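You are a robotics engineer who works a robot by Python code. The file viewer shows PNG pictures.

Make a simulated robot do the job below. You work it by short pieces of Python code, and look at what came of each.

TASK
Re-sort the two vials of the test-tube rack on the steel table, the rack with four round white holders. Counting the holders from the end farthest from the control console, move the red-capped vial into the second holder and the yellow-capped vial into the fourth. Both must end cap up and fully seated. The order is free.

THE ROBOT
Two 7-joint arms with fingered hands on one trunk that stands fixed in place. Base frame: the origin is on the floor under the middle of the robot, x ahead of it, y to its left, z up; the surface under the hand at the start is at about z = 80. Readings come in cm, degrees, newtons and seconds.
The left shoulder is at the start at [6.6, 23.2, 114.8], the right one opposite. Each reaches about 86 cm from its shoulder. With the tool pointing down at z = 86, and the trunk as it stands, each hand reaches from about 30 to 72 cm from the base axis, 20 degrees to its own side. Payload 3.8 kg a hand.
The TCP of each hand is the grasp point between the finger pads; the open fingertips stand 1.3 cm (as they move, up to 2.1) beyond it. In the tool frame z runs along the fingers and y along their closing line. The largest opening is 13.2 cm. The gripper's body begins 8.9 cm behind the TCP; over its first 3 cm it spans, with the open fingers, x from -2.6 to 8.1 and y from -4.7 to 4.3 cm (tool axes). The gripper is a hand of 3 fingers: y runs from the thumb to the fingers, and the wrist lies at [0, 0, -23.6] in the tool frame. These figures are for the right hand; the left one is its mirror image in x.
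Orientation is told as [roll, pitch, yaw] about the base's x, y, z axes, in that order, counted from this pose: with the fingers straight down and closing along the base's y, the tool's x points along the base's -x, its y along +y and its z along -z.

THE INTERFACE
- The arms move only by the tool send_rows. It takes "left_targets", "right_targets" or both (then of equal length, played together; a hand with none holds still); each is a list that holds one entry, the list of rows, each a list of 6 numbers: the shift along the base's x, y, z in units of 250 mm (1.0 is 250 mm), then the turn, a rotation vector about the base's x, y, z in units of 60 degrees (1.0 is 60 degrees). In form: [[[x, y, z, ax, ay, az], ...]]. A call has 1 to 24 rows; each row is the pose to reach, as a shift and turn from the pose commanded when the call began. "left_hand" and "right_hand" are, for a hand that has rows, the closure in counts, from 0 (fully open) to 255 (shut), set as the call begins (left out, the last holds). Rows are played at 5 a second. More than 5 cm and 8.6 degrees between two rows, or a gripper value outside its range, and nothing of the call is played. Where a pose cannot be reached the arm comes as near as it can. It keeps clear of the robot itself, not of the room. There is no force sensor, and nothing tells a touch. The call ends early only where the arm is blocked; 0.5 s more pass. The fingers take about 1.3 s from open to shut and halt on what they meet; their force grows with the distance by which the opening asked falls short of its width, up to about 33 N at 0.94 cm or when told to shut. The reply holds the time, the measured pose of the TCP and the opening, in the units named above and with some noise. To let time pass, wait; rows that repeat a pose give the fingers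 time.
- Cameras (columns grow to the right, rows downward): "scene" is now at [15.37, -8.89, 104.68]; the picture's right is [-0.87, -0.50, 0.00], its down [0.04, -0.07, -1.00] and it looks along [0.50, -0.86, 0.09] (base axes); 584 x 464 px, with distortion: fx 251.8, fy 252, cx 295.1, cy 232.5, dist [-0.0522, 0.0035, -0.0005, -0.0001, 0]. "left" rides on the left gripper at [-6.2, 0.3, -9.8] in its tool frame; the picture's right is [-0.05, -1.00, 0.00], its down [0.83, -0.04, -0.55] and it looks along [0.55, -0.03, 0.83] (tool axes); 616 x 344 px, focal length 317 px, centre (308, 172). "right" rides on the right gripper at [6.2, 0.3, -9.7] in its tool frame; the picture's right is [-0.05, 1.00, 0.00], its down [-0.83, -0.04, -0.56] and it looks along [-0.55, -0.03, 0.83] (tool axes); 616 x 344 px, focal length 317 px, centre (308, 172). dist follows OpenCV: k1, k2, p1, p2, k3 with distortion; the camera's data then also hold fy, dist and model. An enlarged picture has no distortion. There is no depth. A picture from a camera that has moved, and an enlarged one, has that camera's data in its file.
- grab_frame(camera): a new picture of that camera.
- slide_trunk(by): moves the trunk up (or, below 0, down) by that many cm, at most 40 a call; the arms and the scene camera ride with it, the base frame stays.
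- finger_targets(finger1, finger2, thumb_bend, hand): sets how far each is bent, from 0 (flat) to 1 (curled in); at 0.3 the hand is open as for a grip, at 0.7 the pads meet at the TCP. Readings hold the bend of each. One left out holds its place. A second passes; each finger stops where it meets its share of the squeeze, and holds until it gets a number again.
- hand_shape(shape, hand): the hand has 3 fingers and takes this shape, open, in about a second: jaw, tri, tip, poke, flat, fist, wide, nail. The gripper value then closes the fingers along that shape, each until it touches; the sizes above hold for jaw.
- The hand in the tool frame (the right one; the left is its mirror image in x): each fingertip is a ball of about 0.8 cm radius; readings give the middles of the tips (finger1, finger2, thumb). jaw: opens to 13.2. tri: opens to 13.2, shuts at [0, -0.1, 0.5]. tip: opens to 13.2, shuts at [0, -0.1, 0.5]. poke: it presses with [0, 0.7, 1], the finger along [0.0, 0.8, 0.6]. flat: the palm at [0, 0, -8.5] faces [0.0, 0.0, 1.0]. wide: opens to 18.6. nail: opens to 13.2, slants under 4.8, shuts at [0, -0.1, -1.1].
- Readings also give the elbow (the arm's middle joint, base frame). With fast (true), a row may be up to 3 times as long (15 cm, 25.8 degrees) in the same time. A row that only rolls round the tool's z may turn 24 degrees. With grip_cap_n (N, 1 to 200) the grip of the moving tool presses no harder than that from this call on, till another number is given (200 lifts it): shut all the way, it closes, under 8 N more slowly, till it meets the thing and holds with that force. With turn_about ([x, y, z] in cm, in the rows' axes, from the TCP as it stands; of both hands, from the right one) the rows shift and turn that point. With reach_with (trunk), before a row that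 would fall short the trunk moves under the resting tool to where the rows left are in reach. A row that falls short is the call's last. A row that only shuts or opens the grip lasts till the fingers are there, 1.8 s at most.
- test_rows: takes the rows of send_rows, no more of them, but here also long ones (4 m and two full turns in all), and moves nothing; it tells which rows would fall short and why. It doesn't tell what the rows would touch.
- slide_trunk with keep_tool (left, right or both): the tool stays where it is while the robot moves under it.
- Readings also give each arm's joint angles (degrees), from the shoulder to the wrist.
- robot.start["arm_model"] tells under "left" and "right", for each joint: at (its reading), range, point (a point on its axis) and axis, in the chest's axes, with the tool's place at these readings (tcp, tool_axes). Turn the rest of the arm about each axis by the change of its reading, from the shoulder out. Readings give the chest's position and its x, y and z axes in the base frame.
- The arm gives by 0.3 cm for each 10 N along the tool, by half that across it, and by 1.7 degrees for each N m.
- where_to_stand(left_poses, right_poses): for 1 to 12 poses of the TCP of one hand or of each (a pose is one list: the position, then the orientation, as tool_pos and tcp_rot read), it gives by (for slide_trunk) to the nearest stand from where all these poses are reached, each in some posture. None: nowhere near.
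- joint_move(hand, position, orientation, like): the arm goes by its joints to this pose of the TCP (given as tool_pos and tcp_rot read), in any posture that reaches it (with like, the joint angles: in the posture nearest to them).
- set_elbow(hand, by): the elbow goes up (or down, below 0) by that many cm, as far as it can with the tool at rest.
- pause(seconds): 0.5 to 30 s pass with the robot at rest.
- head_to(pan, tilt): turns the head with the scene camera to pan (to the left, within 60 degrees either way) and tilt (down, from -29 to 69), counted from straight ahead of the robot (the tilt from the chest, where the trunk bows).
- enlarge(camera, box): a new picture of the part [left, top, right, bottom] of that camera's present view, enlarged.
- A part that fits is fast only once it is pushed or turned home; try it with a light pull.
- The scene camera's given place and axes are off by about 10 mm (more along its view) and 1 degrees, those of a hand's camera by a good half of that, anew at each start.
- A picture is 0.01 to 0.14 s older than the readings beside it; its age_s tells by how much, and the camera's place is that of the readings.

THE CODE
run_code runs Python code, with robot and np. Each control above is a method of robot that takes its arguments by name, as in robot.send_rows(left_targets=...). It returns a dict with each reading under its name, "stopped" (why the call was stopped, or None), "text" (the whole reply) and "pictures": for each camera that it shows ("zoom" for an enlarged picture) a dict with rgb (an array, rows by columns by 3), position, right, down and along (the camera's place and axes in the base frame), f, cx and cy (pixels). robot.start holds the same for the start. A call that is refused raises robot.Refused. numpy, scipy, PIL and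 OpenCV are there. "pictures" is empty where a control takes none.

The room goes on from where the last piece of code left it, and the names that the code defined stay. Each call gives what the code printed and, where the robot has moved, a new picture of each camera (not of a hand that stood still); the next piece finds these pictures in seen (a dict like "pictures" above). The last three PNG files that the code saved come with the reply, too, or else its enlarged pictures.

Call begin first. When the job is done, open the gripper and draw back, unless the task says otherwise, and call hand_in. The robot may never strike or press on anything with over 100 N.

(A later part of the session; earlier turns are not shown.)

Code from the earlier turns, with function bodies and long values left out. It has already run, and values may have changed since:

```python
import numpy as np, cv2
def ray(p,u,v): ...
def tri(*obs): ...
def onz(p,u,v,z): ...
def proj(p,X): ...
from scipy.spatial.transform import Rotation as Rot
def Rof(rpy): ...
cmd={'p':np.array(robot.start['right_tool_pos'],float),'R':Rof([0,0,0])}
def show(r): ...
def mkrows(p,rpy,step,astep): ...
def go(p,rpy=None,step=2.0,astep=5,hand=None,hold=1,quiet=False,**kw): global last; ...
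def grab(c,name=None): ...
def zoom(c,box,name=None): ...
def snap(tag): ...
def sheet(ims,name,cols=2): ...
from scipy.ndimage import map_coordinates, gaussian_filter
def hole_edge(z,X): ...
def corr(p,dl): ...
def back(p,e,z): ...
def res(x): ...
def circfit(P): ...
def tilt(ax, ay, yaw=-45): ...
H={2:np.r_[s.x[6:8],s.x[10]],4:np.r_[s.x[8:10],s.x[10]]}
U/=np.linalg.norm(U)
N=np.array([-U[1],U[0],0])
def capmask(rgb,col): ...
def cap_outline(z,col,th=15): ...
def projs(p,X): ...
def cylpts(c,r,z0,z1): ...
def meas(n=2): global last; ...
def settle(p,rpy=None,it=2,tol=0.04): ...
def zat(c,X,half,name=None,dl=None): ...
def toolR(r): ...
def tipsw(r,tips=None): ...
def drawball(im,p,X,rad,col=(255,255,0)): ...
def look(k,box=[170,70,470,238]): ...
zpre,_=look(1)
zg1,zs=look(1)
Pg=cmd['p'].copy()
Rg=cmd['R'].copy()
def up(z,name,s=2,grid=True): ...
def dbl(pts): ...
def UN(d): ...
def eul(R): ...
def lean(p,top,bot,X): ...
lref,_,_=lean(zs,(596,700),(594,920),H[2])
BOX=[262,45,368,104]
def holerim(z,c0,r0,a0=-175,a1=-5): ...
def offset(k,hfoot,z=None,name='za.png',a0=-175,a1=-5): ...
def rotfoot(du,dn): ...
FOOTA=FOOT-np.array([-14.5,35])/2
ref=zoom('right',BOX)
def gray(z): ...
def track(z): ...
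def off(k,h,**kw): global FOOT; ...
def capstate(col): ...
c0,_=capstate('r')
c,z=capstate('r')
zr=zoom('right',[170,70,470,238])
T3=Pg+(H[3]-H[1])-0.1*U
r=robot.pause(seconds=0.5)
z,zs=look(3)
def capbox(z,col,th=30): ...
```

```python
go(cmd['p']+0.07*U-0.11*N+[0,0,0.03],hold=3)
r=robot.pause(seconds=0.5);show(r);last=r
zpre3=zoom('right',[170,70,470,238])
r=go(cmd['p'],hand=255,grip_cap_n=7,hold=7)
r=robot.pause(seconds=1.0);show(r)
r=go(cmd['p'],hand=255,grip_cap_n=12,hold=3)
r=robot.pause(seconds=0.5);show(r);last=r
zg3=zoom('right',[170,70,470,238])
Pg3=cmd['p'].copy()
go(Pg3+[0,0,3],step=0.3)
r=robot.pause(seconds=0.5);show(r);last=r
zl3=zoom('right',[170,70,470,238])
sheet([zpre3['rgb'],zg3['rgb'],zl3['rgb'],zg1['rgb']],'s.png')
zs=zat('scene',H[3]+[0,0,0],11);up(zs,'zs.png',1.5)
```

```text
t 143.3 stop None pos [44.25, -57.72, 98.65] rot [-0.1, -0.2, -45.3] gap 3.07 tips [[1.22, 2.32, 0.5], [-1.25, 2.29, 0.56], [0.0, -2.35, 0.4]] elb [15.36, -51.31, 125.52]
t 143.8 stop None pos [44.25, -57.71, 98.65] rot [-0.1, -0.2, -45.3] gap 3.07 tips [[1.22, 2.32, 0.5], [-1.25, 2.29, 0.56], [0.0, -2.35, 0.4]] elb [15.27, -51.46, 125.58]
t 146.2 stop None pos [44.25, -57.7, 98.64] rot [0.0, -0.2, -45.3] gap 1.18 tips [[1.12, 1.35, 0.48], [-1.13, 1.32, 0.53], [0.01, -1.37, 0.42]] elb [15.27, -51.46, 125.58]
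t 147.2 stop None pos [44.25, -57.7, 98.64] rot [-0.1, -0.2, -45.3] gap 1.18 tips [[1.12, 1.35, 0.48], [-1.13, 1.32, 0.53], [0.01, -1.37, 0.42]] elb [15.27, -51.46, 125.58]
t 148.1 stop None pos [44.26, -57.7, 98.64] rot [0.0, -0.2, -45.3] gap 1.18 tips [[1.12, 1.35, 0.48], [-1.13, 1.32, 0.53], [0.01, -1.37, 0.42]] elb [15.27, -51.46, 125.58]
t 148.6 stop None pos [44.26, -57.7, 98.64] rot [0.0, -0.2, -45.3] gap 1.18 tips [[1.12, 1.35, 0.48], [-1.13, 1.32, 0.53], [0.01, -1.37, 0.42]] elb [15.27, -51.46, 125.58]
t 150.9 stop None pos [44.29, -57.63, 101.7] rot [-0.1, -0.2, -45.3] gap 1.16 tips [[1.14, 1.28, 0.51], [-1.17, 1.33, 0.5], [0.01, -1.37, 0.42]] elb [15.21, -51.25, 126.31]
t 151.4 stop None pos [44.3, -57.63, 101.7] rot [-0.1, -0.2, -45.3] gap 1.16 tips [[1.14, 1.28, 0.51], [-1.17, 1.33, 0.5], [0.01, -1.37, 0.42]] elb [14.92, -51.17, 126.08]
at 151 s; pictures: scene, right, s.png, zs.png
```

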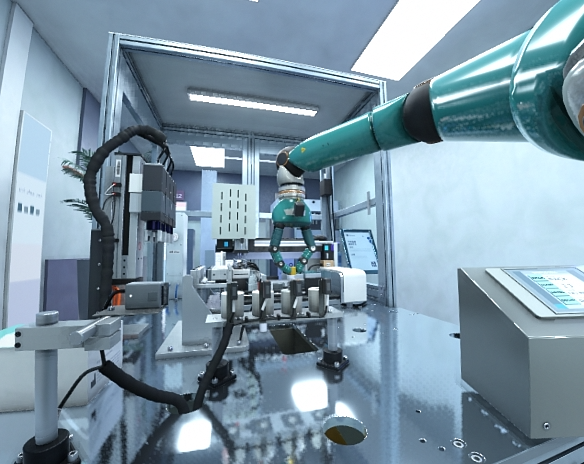

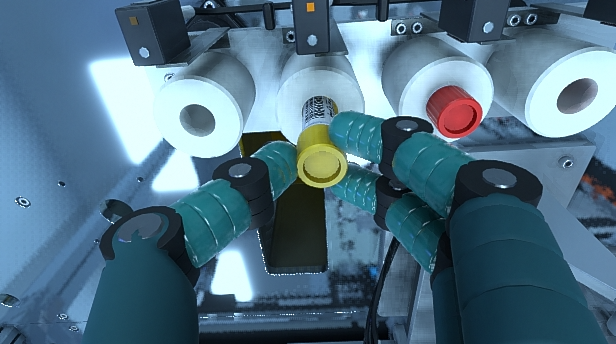

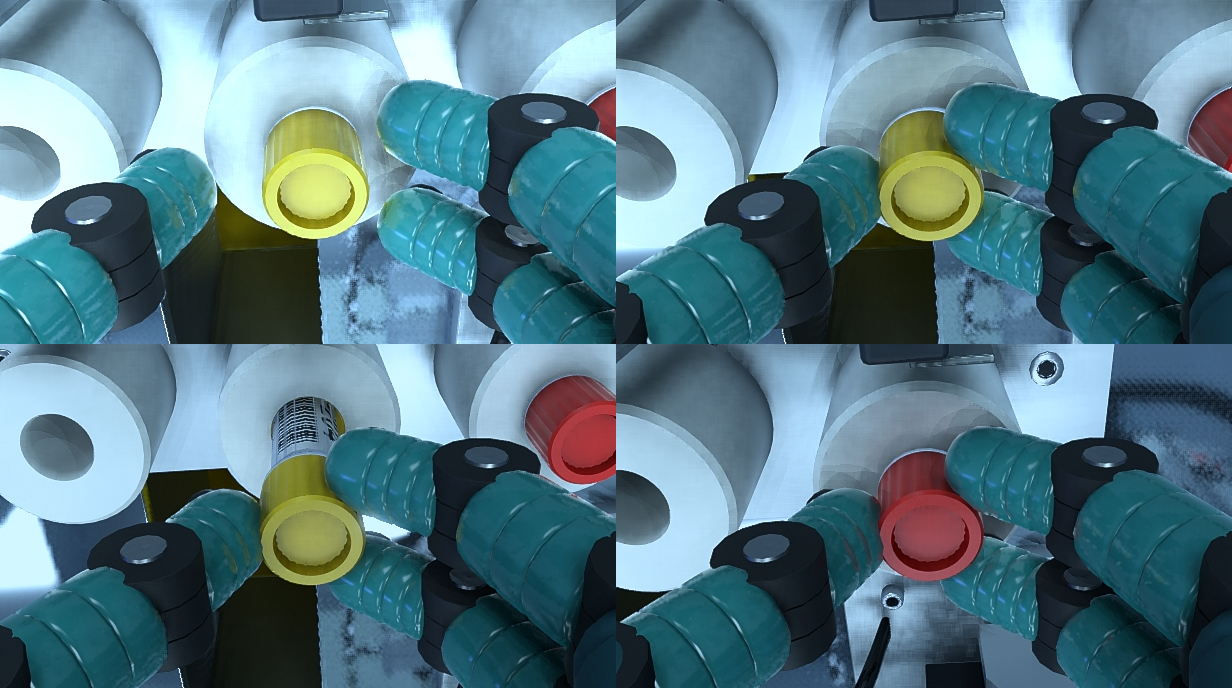

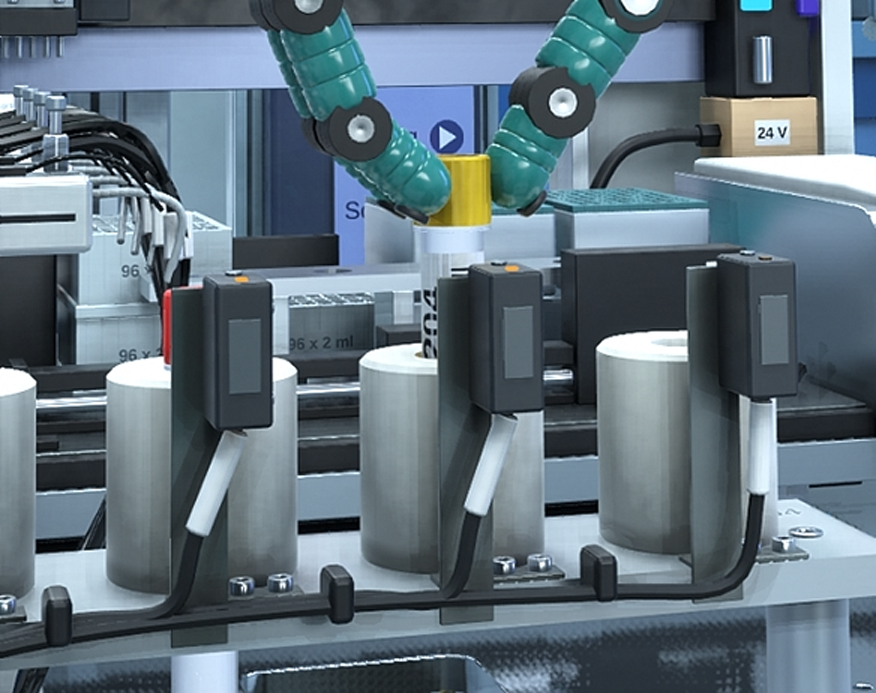

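```python
go(Pg3+[0,0,8],step=0.35)
go(Pg3+[0,0,12.5],step=0.4)
c,z=capstate('y');print(c)
go(cmd['p']+(H[4]-H[3]),step=0.6)
robot.pause(seconds=0.5)
R4=cmd['R'].copy()
s0=zat('scene',H[4]+[0,0,8],7.5);h0=zoom('right',BOX)
Rq=Rot.from_rotvec([0,0,70],degrees=True).as_matrix()@R4
rows,_=mkrows(cmd['p'],eul(Rq),1,4);t=robot.test_rows(right_targets=[rows])['text'];print(t)
if 'every row is in reach' in t:
    go(cmd['p'],eul(Rq),astep=3.5)
    r=robot.pause(seconds=0.5);show(r)
    s1=zat('scene',H[4]+[0,0,8],7.5);h1=zoom('right',BOX)
    up(s0,'za.png');up(s1,'zb.png')
    go(cmd['p'],eul(R4),astep=3.5)
    robot.pause(seconds=0.5);h2=zoom('right',BOX)
    sheet([h0['rgb'],h1['rgb'],h2['rgb'],ref['rgb']],'s.png')
```

```text
t 154.7 stop None pos [44.13, -57.69, 106.82] rot [0.0, -0.2, -45.3] gap 1.16 tips [[1.14, 1.28, 0.51], [-1.17, 1.33, 0.5], [0.01, -1.37, 0.42]] elb [15.45, -50.65, 127.32]
t 157.5 stop None pos [44.27, -57.53, 111.14] rot [0.0, -0.2, -45.3] gap 1.15 tips [[1.17, 1.33, 0.52], [-1.17, 1.33, 0.5], [0.01, -1.37, 0.42]] elb [16.16, -49.03, 128.7]
[234. 395. 106. 305.]
t 160.1 stop None pos [39.85, -62.04, 111.24] rot [0.0, -0.2, -45.3] gap 1.15 tips [[1.17, 1.33, 0.52], [-1.17, 1.33, 0.5], [0.01, -1.37, 0.42]] elb [13.08, -52.01, 126.27]
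every row is in reach
right fingertips at the last pose, as now bent (base frame): [[38.1, -61.3, 110.7], [40.4, -60.4, 110.7], [40.4, -63.3, 110.8]]
t 164.8 stop None pos [39.87, -62.02, 111.1] rot [-0.1, 0.0, 24.6] gap 1.15 tips [[1.17, 1.33, 0.52], [-1.17, 1.33, 0.5], [0.01, -1.37, 0.42]] elb [13.08, -52.12, 126.4]
t 165.3 stop None pos [39.87, -62.03, 111.09] rot [-0.1, 0.0, 24.6] gap 1.15 tips [[1.17, 1.33, 0.52], [-1.17, 1.33, 0.5], [0.01, -1.37, 0.42]] elb [13.08, -52.12, 126.4]
t 169.7 stop None pos [39.95, -62.03, 111.05] rot [-0.2, 0.0, -45.3] gap 1.15 tips [[1.17, 1.33, 0.52], [-1.17, 1.33, 0.5], [0.01, -1.37, 0.42]] elb [13.05, -51.94, 126.35]
at 170 s; pictures: scene, right, za.png, zb.png, s.png
```

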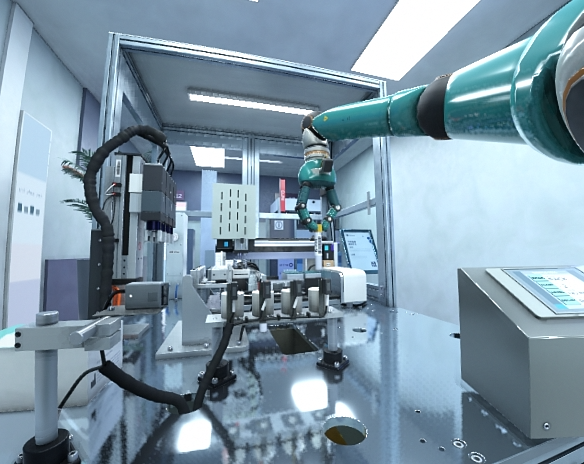

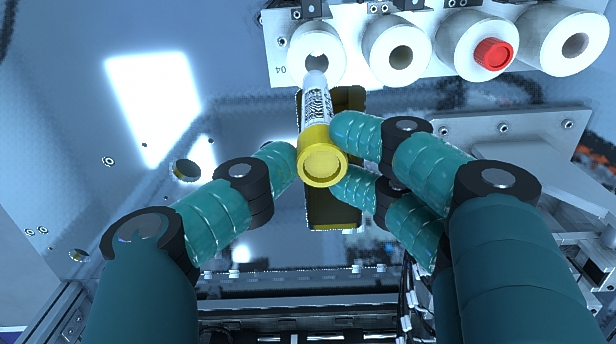

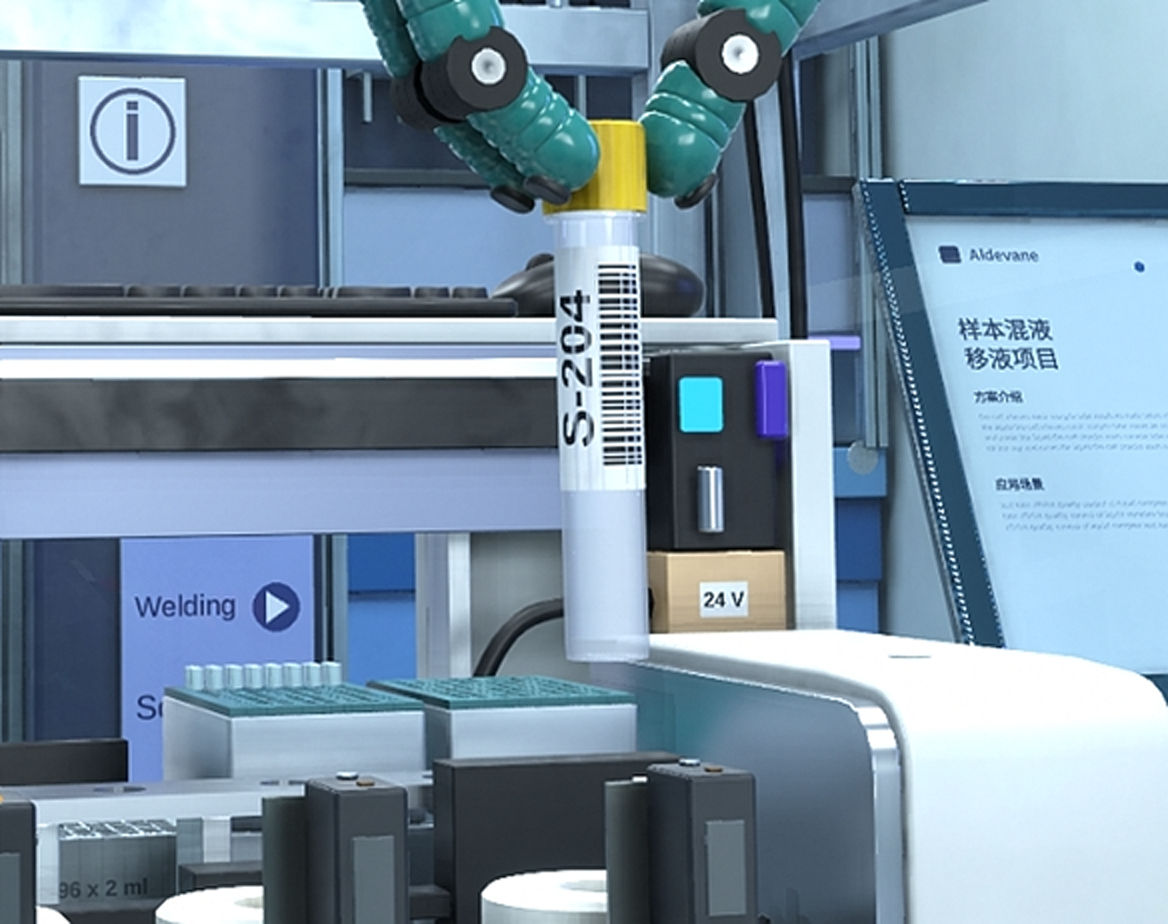

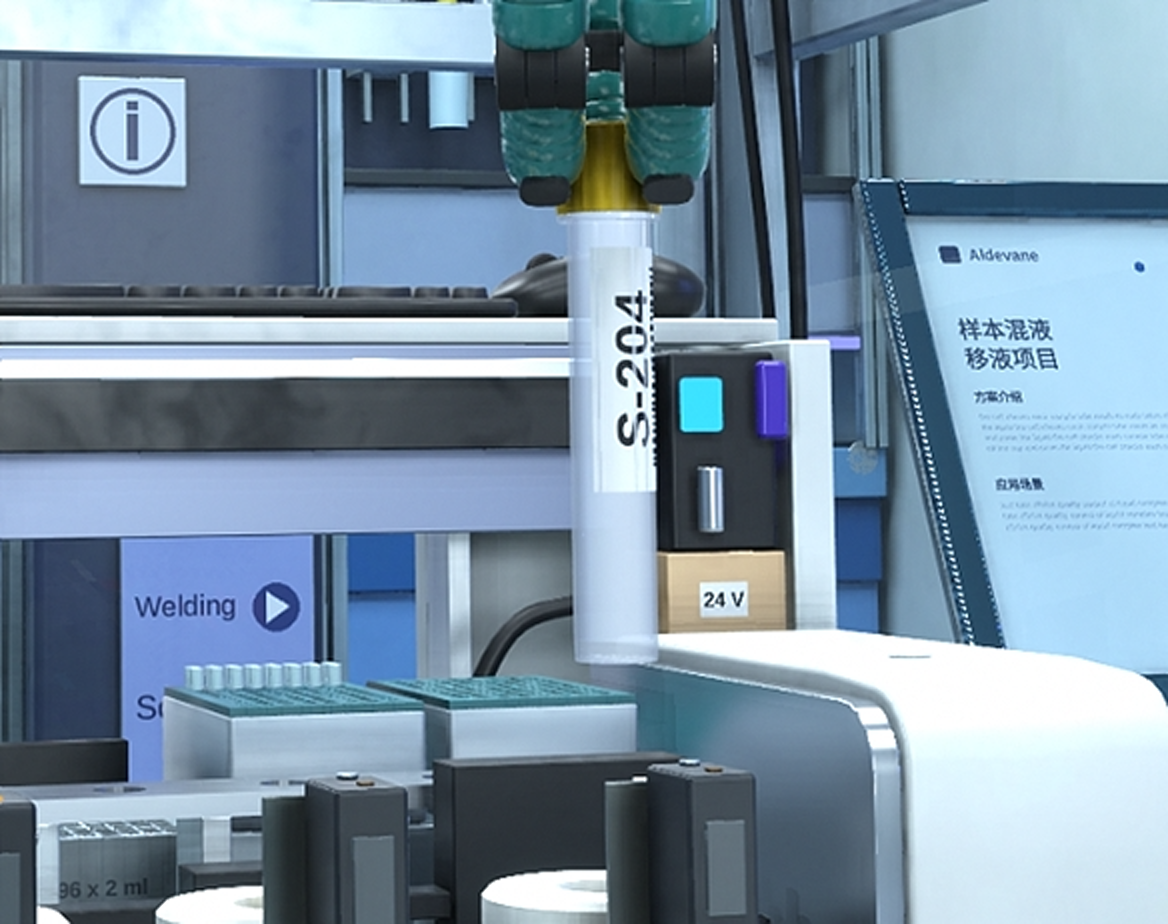

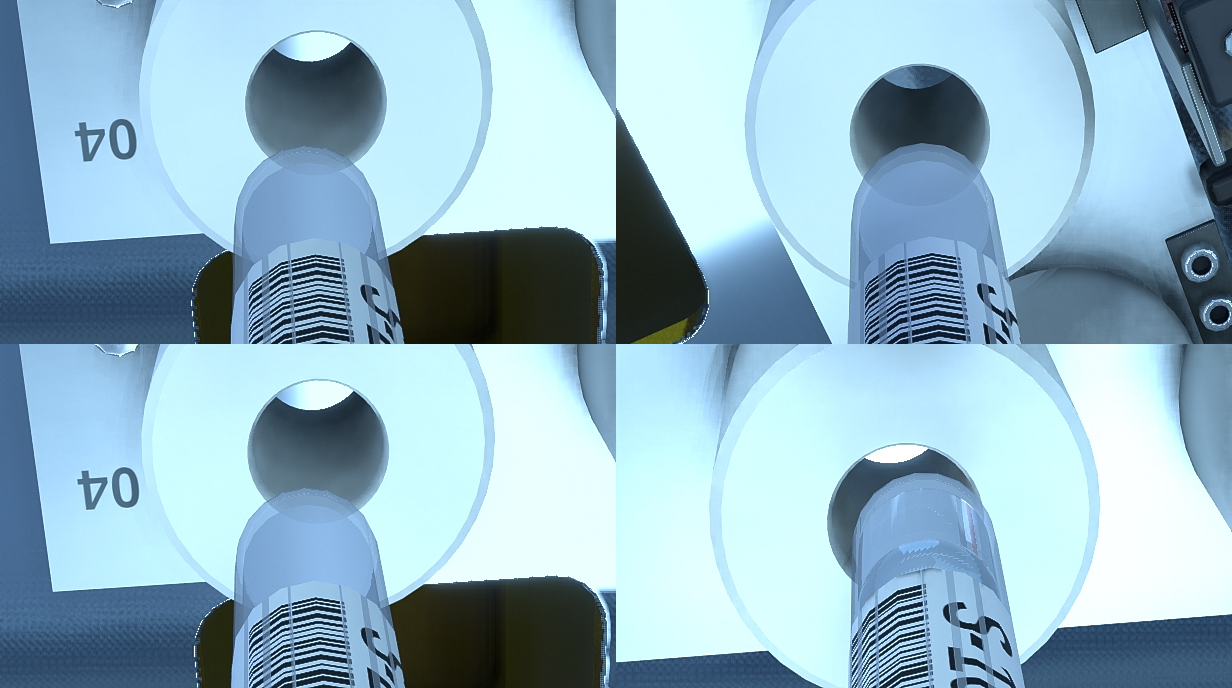

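```python
l0,rt,P=lean(s0,(595.5,212),(608,658),H[4]);print(np.degrees(l0),P)
l1,rt,P=lean(s1,(609,212),(617,660),H[4]);print(np.degrees(l1),P)
Rz=Rot.from_rotvec([0,0,70],degrees=True).as_matrix()
A=np.array([[rt@U,rt@N],[rt@Rz@U,rt@Rz@N]]);ab=np.degrees(np.linalg.solve(A,[l0-lref,l1-lref]));print('lean U,N',ab)
go(cmd['p'],rotfoot(-ab[0],-ab[1]),astep=0.5)
go([cmd['p'][0],cmd['p'][1],Pg3[2]+9.9],step=0.4,hold=3)
r=robot.pause(seconds=1.0);show(r);last=r
ref=zoom('right',BOX);up(ref,'za.png')
zs=zat('scene',H[4]+[0,0,5],11);up(zs,'zs.png')
```

```text
1.1534686846687967 [array([ 39.75305672, -61.91703537, 109.72994548]), array([ 39.59612935, -61.98979918, 101.13776826])]
0.5533297790680242 [array([ 39.5160587 , -62.02692619, 109.72792686]), array([ 39.44047131, -62.06197442, 101.10061208])]
lean U,N [-0.95673902  0.44494844]
t 171.1 stop None pos [39.93, -62.04, 111.06] rot [0.6, -0.2, -45.2] gap 1.15 tips [[1.17, 1.33, 0.52], [-1.17, 1.33, 0.5], [0.01, -1.37, 0.42]] elb [13.01, -51.8, 126.14]
t 173.2 stop None pos [39.87, -61.99, 108.57] rot [1.0, -0.3, -45.2] gap 1.15 tips [[1.17, 1.33, 0.52], [-1.17, 1.33, 0.5], [0.01, -1.37, 0.42]] elb [12.13, -52.72, 124.93]
t 174.2 stop None pos [39.87, -61.99, 108.57] rot [1.0, -0.3, -45.2] gap 1.15 tips [[1.17, 1.33, 0.52], [-1.17, 1.33, 0.5], [0.01, -1.37, 0.42]] elb [12.13, -52.72, 124.93]
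at 174 s; pictures: scene, right, za.png, zs.png
```

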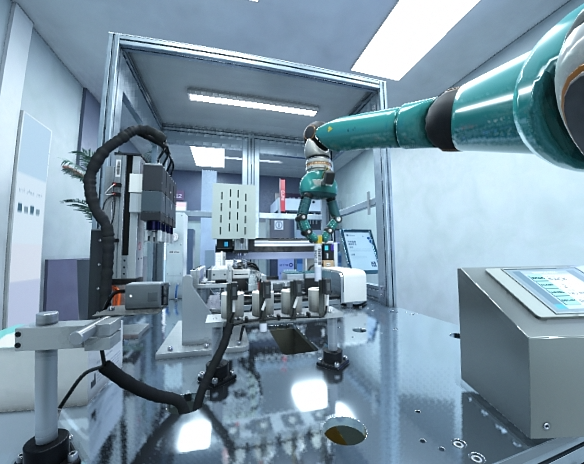

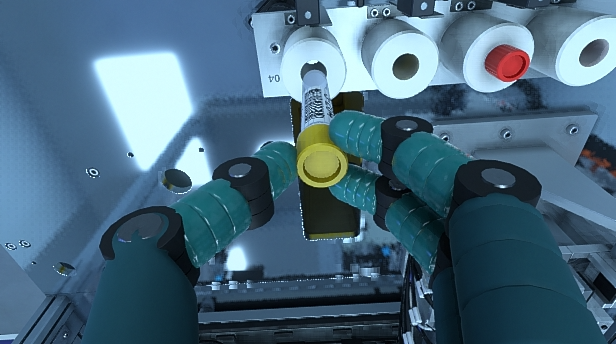

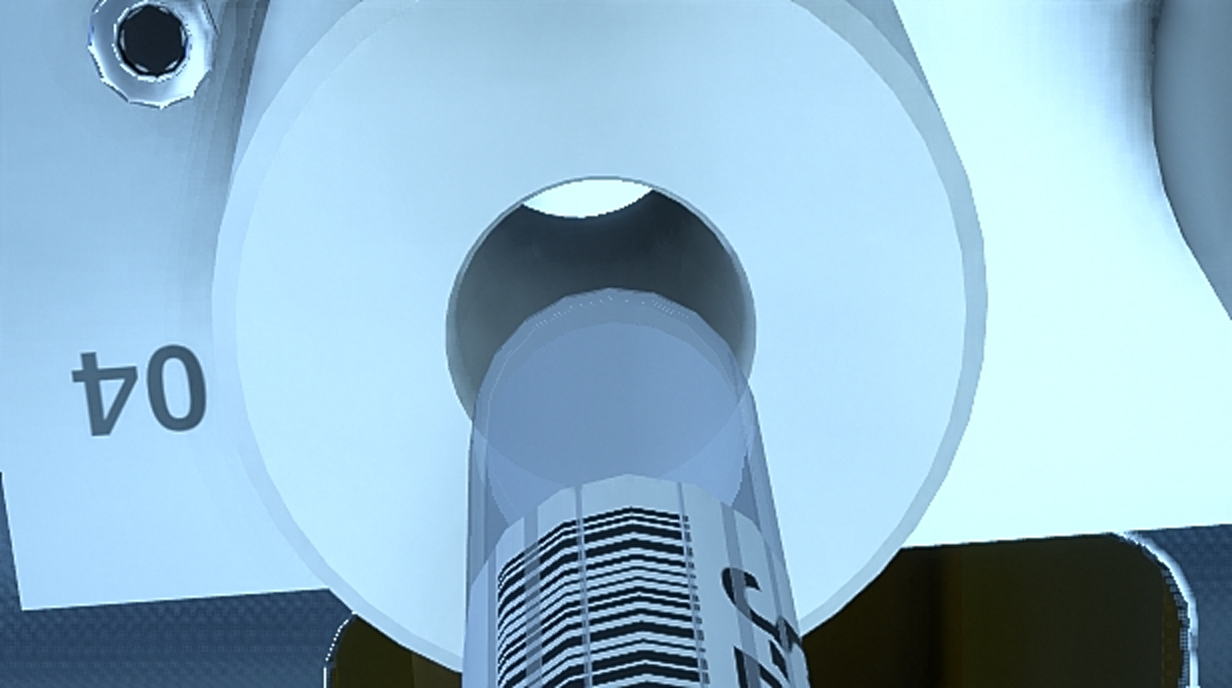

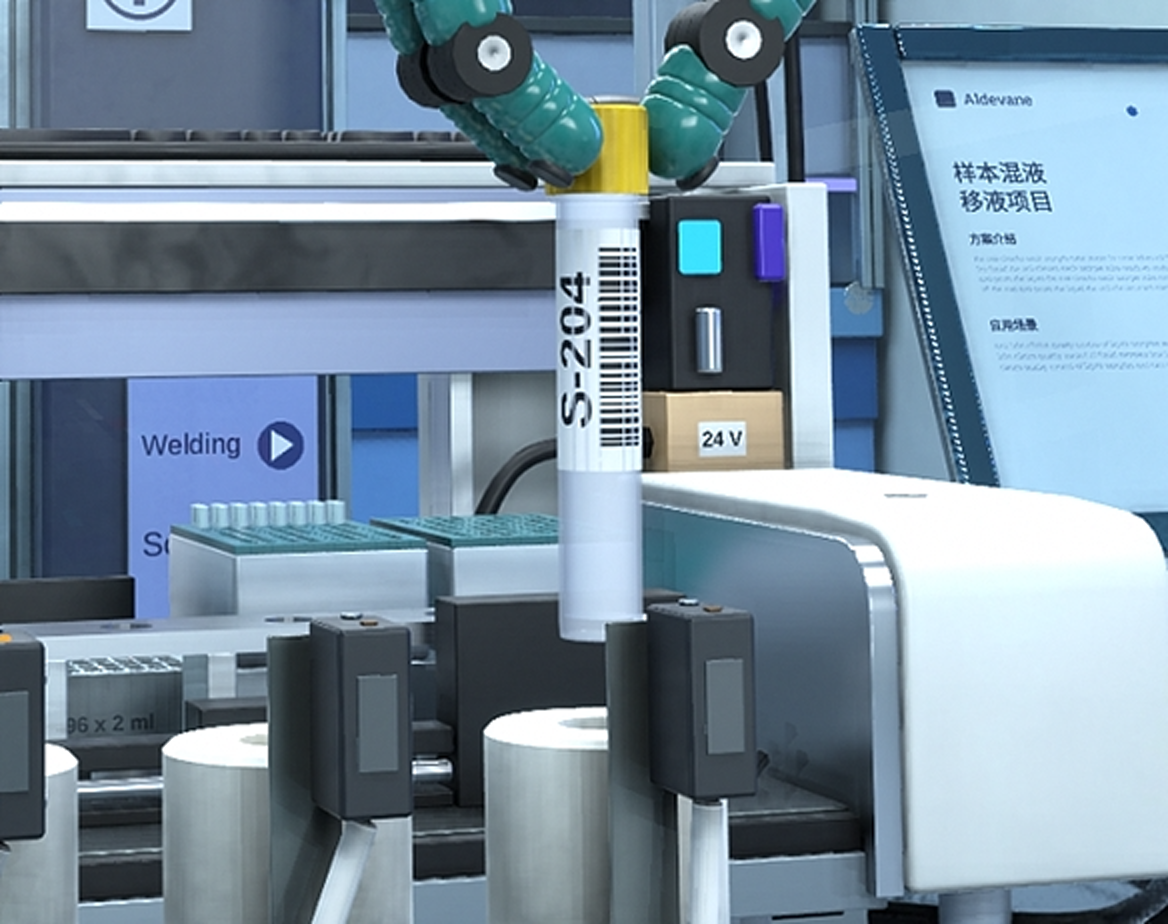

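```python
FOOTA=FOOTA+np.array([-3,29])/2
TB=(245,248,395,303)
h=1.68
d=off(4,h,name='z1.png')
for dz in (0.6,0.45,0.33):
    h-=dz
    go(cmd['p']+[0,0,-dz]-0.7*d,hold=3,step=0.15,quiet=True)
    r=robot.pause(seconds=0.5);show(r)
    d=off(4,h)
zs=zat('scene',H[4]+[0,0,5],11);up(zs,'zs.png')
```

```text
label shift [0. 0.] 1.0 hole [ 40.02 -61.79] inl 35 / 35 foot-hole UN [-0.007 -0.035]
t 176.4 stop None pos [39.81, -62.01, 108.03] rot [1.0, -0.3, -45.2] gap 1.17 tips [[1.22, 1.35, 0.47], [-1.17, 1.33, 0.5], [0.01, -1.37, 0.42]] elb [11.63, -53.15, 124.43]
  label shift [  3. -13.] 0.6 hole [ 39.97 -61.84] inl 35 / 35 foot-hole UN [0.039 0.17 ]
t 178.4 stop None pos [39.77, -62.26, 107.67] rot [1.0, -0.3, -45.2] gap 1.11 tips [[1.22, 1.35, 0.47], [-1.17, 1.33, 0.5], [0.01, -1.37, 0.42]] elb [11.84, -53.5, 124.36]
  label shift [-1. -2.] 0.92 hole [ 39.9  -61.88] inl 35 / 35 foot-hole UN [-0.061 -0.184]
t 180.2 stop None pos [39.83, -62.04, 107.18] rot [1.0, -0.3, -45.2] gap 1.11 tips [[1.22, 1.35, 0.47], [-1.17, 1.33, 0.5], [0.01, -1.37, 0.42]] elb [11.42, -53.41, 124.32]
  label shift [-1. -2.] 0.91 hole [ 39.97 -61.94] inl 35 / 35 foot-hole UN [-0.058  0.043]
at 180 s; pictures: scene, right, z1.png, za.png, zs.png
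```

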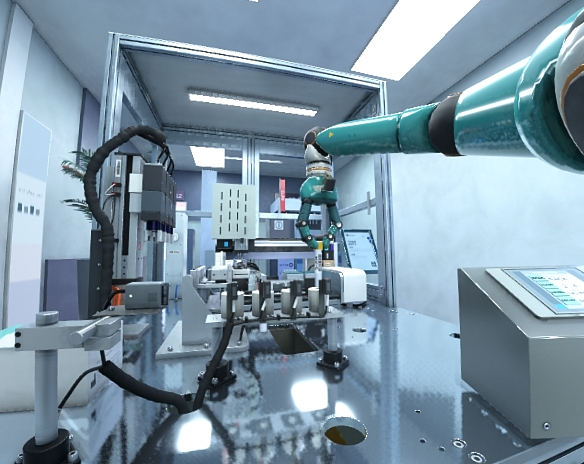

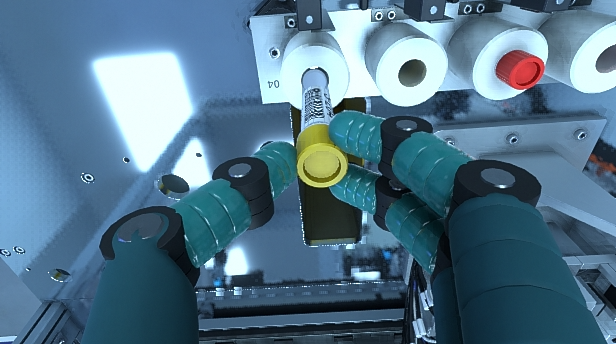

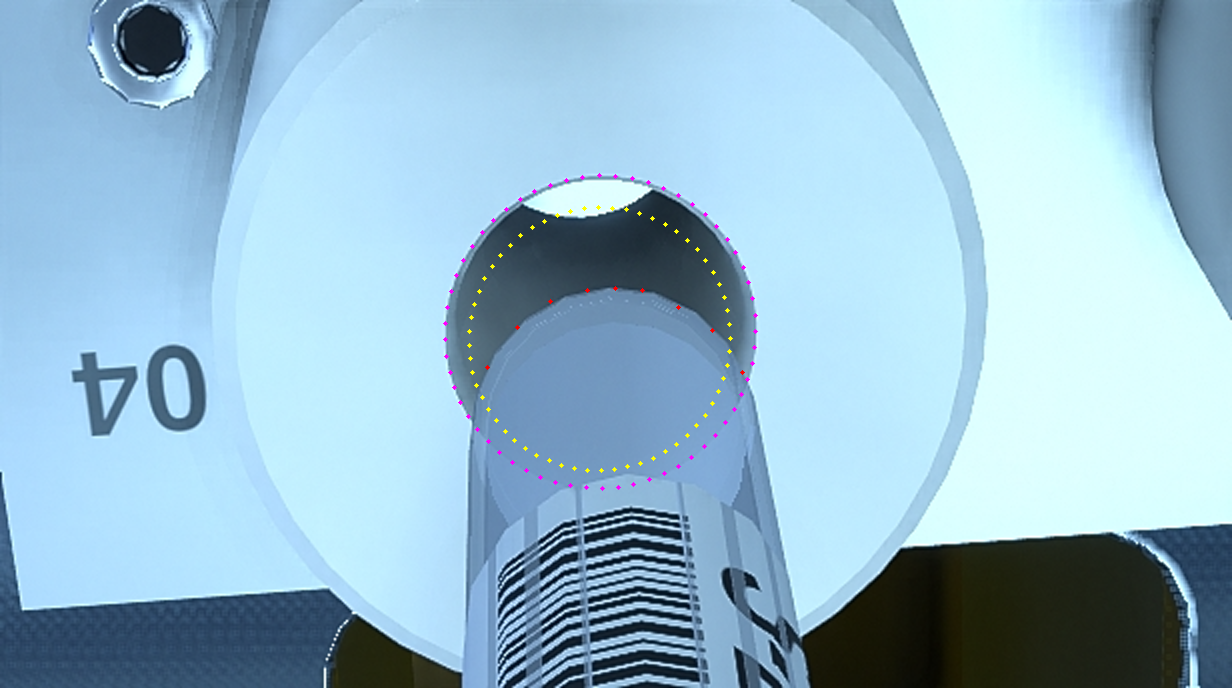

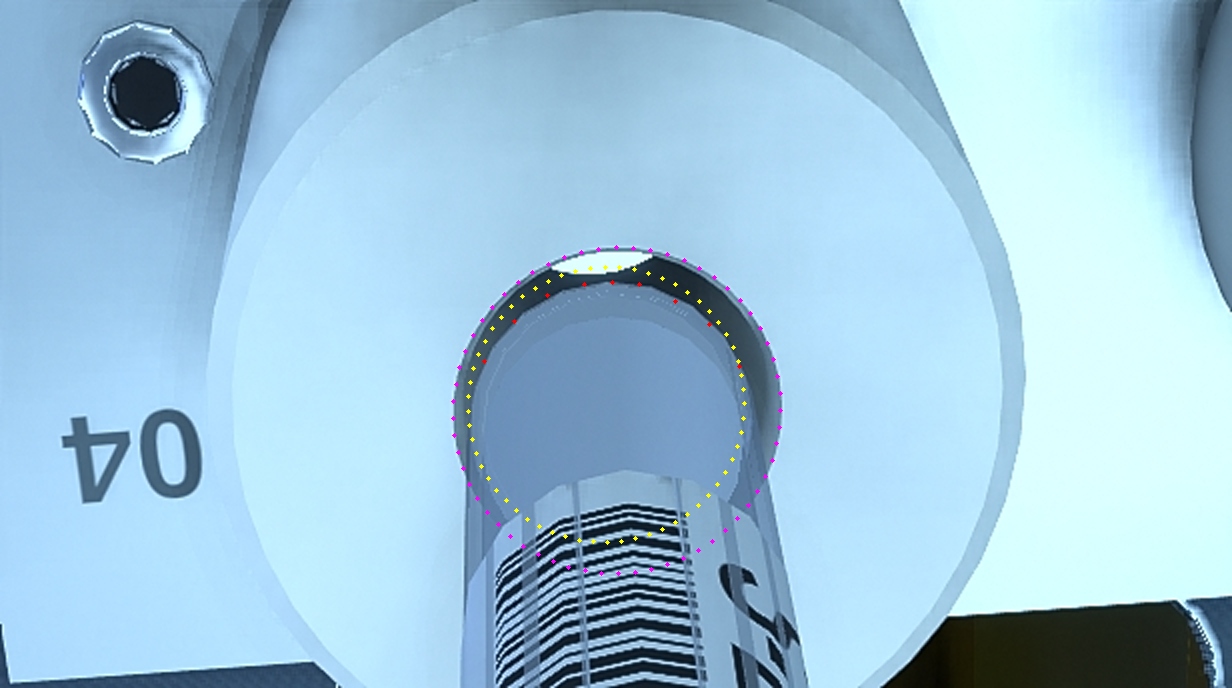

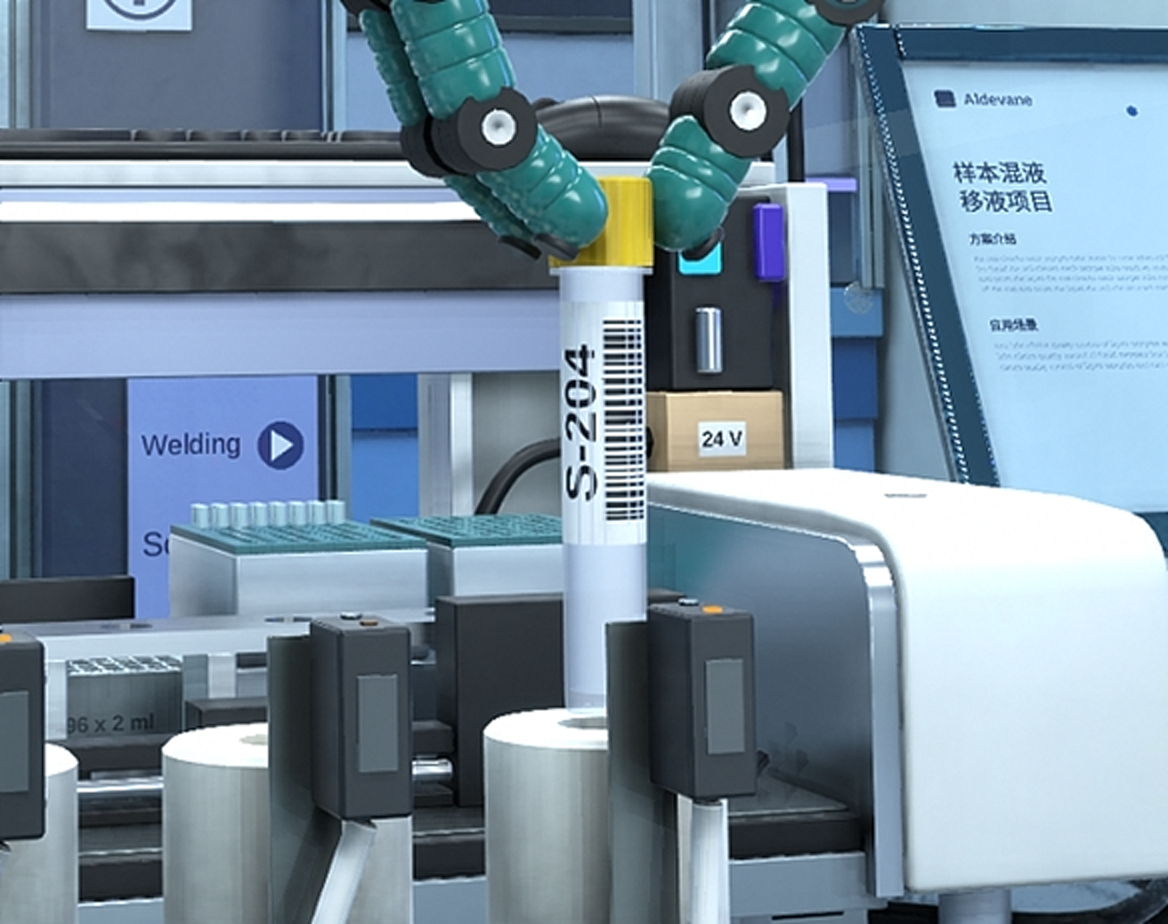

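```python
c0,_=capstate('y');print(c0)
go(cmd['p']+[0,0,-0.6]+0.03*U-0.015*N,hold=3,step=0.1)
r=robot.pause(seconds=0.5)
d=off(4,-0.3)
c,_=capstate('y');print(c-c0)
zs=zat('scene',H[4]+[0,0,5],11);up(zs,'zs.png')
```

```text
[234. 395. 106. 305.]
t 182.4 stop None pos [39.72, -62.0, 106.66] rot [1.0, -0.3, -45.2] gap 1.09 tips [[1.22, 1.35, 0.47], [-1.17, 1.33, 0.5], [0.01, -1.37, 0.42]] elb [11.33, -53.23, 123.49]
  label shift [-3.  0.] 0.91 hole [ 40.02 -61.87] inl 35 / 35 foot-hole UN [-0.085  0.01 ]
[ 0. -1.  1.  0.]
at 183 s; pictures: scene, right, za.png, zs.png
```

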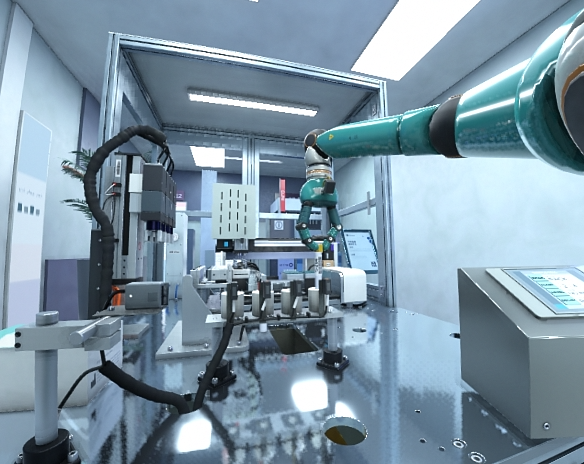

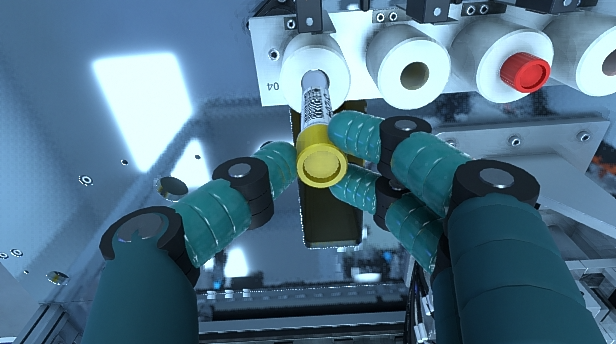

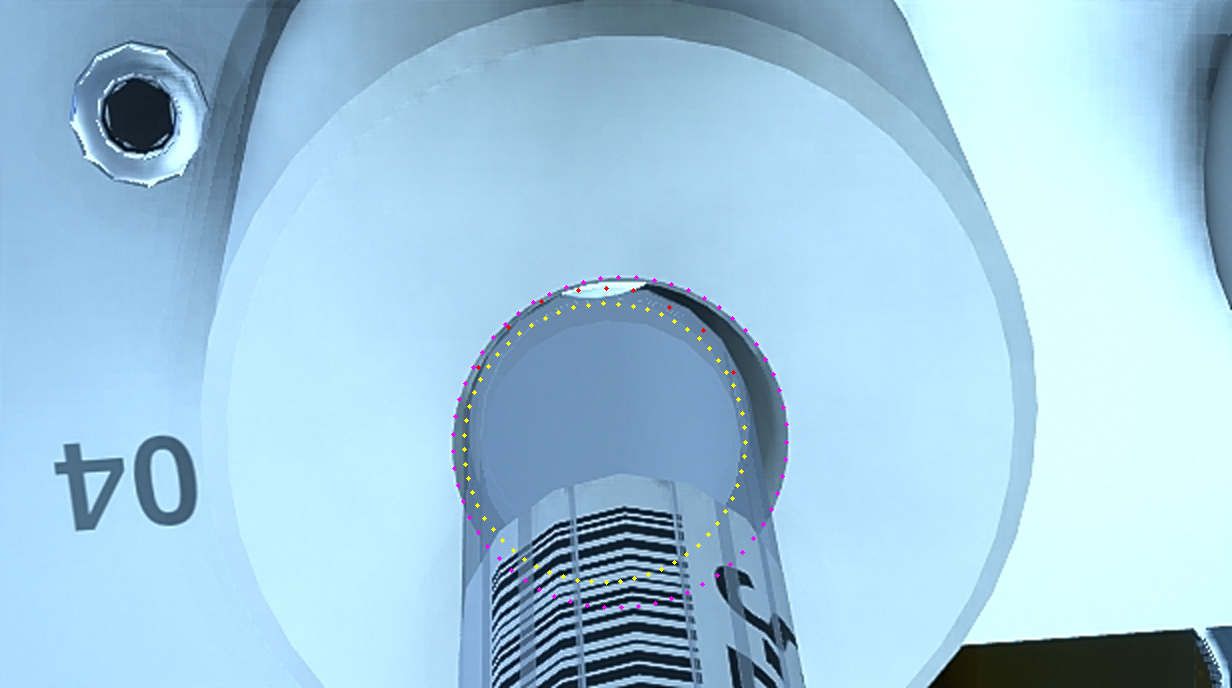

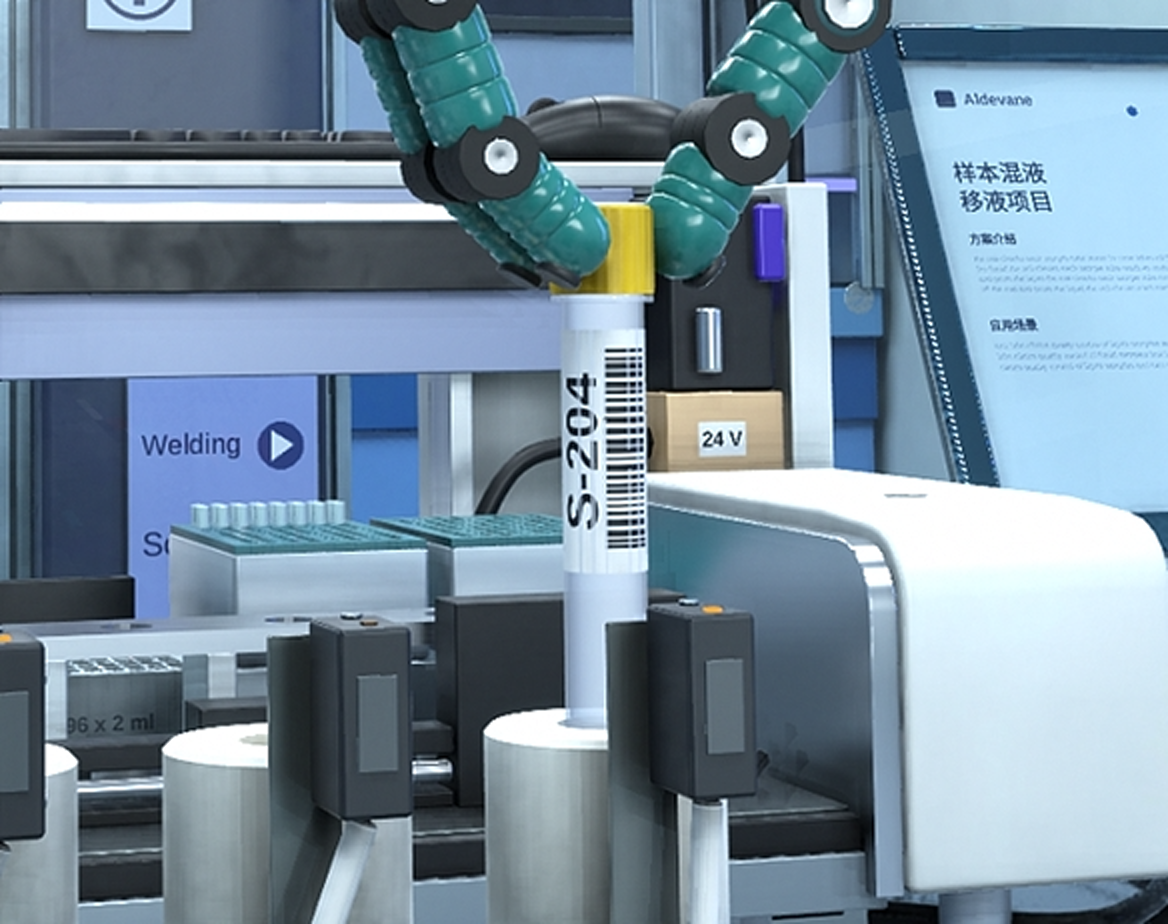

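```python
ims=[];ok=True
for dz in (0.8,1.2,1.5,1.5,1.5):
    go(cmd['p']+[0,0,-dz]+(0.06*U if dz==0.8 else 0),hold=2,step=0.2,quiet=True)
    show(last)
    c,z=capstate('y');print(c-c0);ims.append(zoom('right',[220,40,420,200])['rgb'])
    if abs(c[3]-c0[3])>7 or last['stopped']: print('cap moved');ok=False;break
if ok:
    print(cmd['p'],Pg3)
    go([cmd['p'][0],cmd['p'][1],Pg3[2]],hold=3,step=0.15)
    c,z=capstate('y');print(c-c0);ims.append(zoom('right',[220,40,420,200])['rgb'])
sheet(ims,'s.png')
zs=zat('scene',H[4]+[0,0,-2],11);up(zs,'zs.png')
```

```text
t 184.4 stop None pos [39.87, -61.95, 105.8] rot [1.0, -0.3, -45.2] gap 1.09 tips [[1.22, 1.35, 0.47], [-1.17, 1.33, 0.5], [0.01, -1.37, 0.42]] elb [11.18, -53.75, 123.44]
[ 0. -1.  1.  0.]
t 186.4 stop None pos [39.96, -61.95, 104.53] rot [1.0, -0.3, -45.2] gap 1.09 tips [[1.22, 1.35, 0.47], [-1.17, 1.33, 0.5], [0.01, -1.37, 0.42]] elb [11.09, -54.21, 123.19]
[ 0. -1.  1.  0.]
t 188.5 stop None pos [39.79, -61.91, 103.1] rot [1.0, -0.3, -45.2] gap 1.09 tips [[1.22, 1.35, 0.47], [-1.17, 1.33, 0.5], [0.01, -1.37, 0.42]] elb [10.95, -54.3, 122.69]
[ 0. -1.  1.  0.]
t 190.6 stop None pos [39.95, -62.04, 101.6] rot [1.0, -0.3, -45.2] gap 1.09 tips [[1.22, 1.35, 0.47], [-1.17, 1.33, 0.5], [0.01, -1.37, 0.42]] elb [10.91, -54.41, 122.25]
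[ 0. -1.  1.  0.]
t 192.7 stop None pos [39.93, -62.02, 100.14] rot [1.0, -0.3, -45.2] gap 1.09 tips [[1.22, 1.35, 0.47], [-1.17, 1.33, 0.5], [0.01, -1.37, 0.42]] elb [10.56, -54.27, 122.25]
[-1. -1.  1.  0.]
[ 39.93551958 -62.00265809 100.2       ] [ 44.35486827 -57.6797375   98.78      ]
t 195.4 stop None pos [39.93, -62.02, 98.61] rot [1.0, -0.3, -45.2] gap 1.09 tips [[1.22, 1.35, 0.47], [-1.17, 1.33, 0.5], [0.01, -1.37, 0.42]] elb [10.91, -54.26, 121.85]
[-1. -1.  2.  9.]
at 195 s; pictures: scene, right, s.png, zs.png
```

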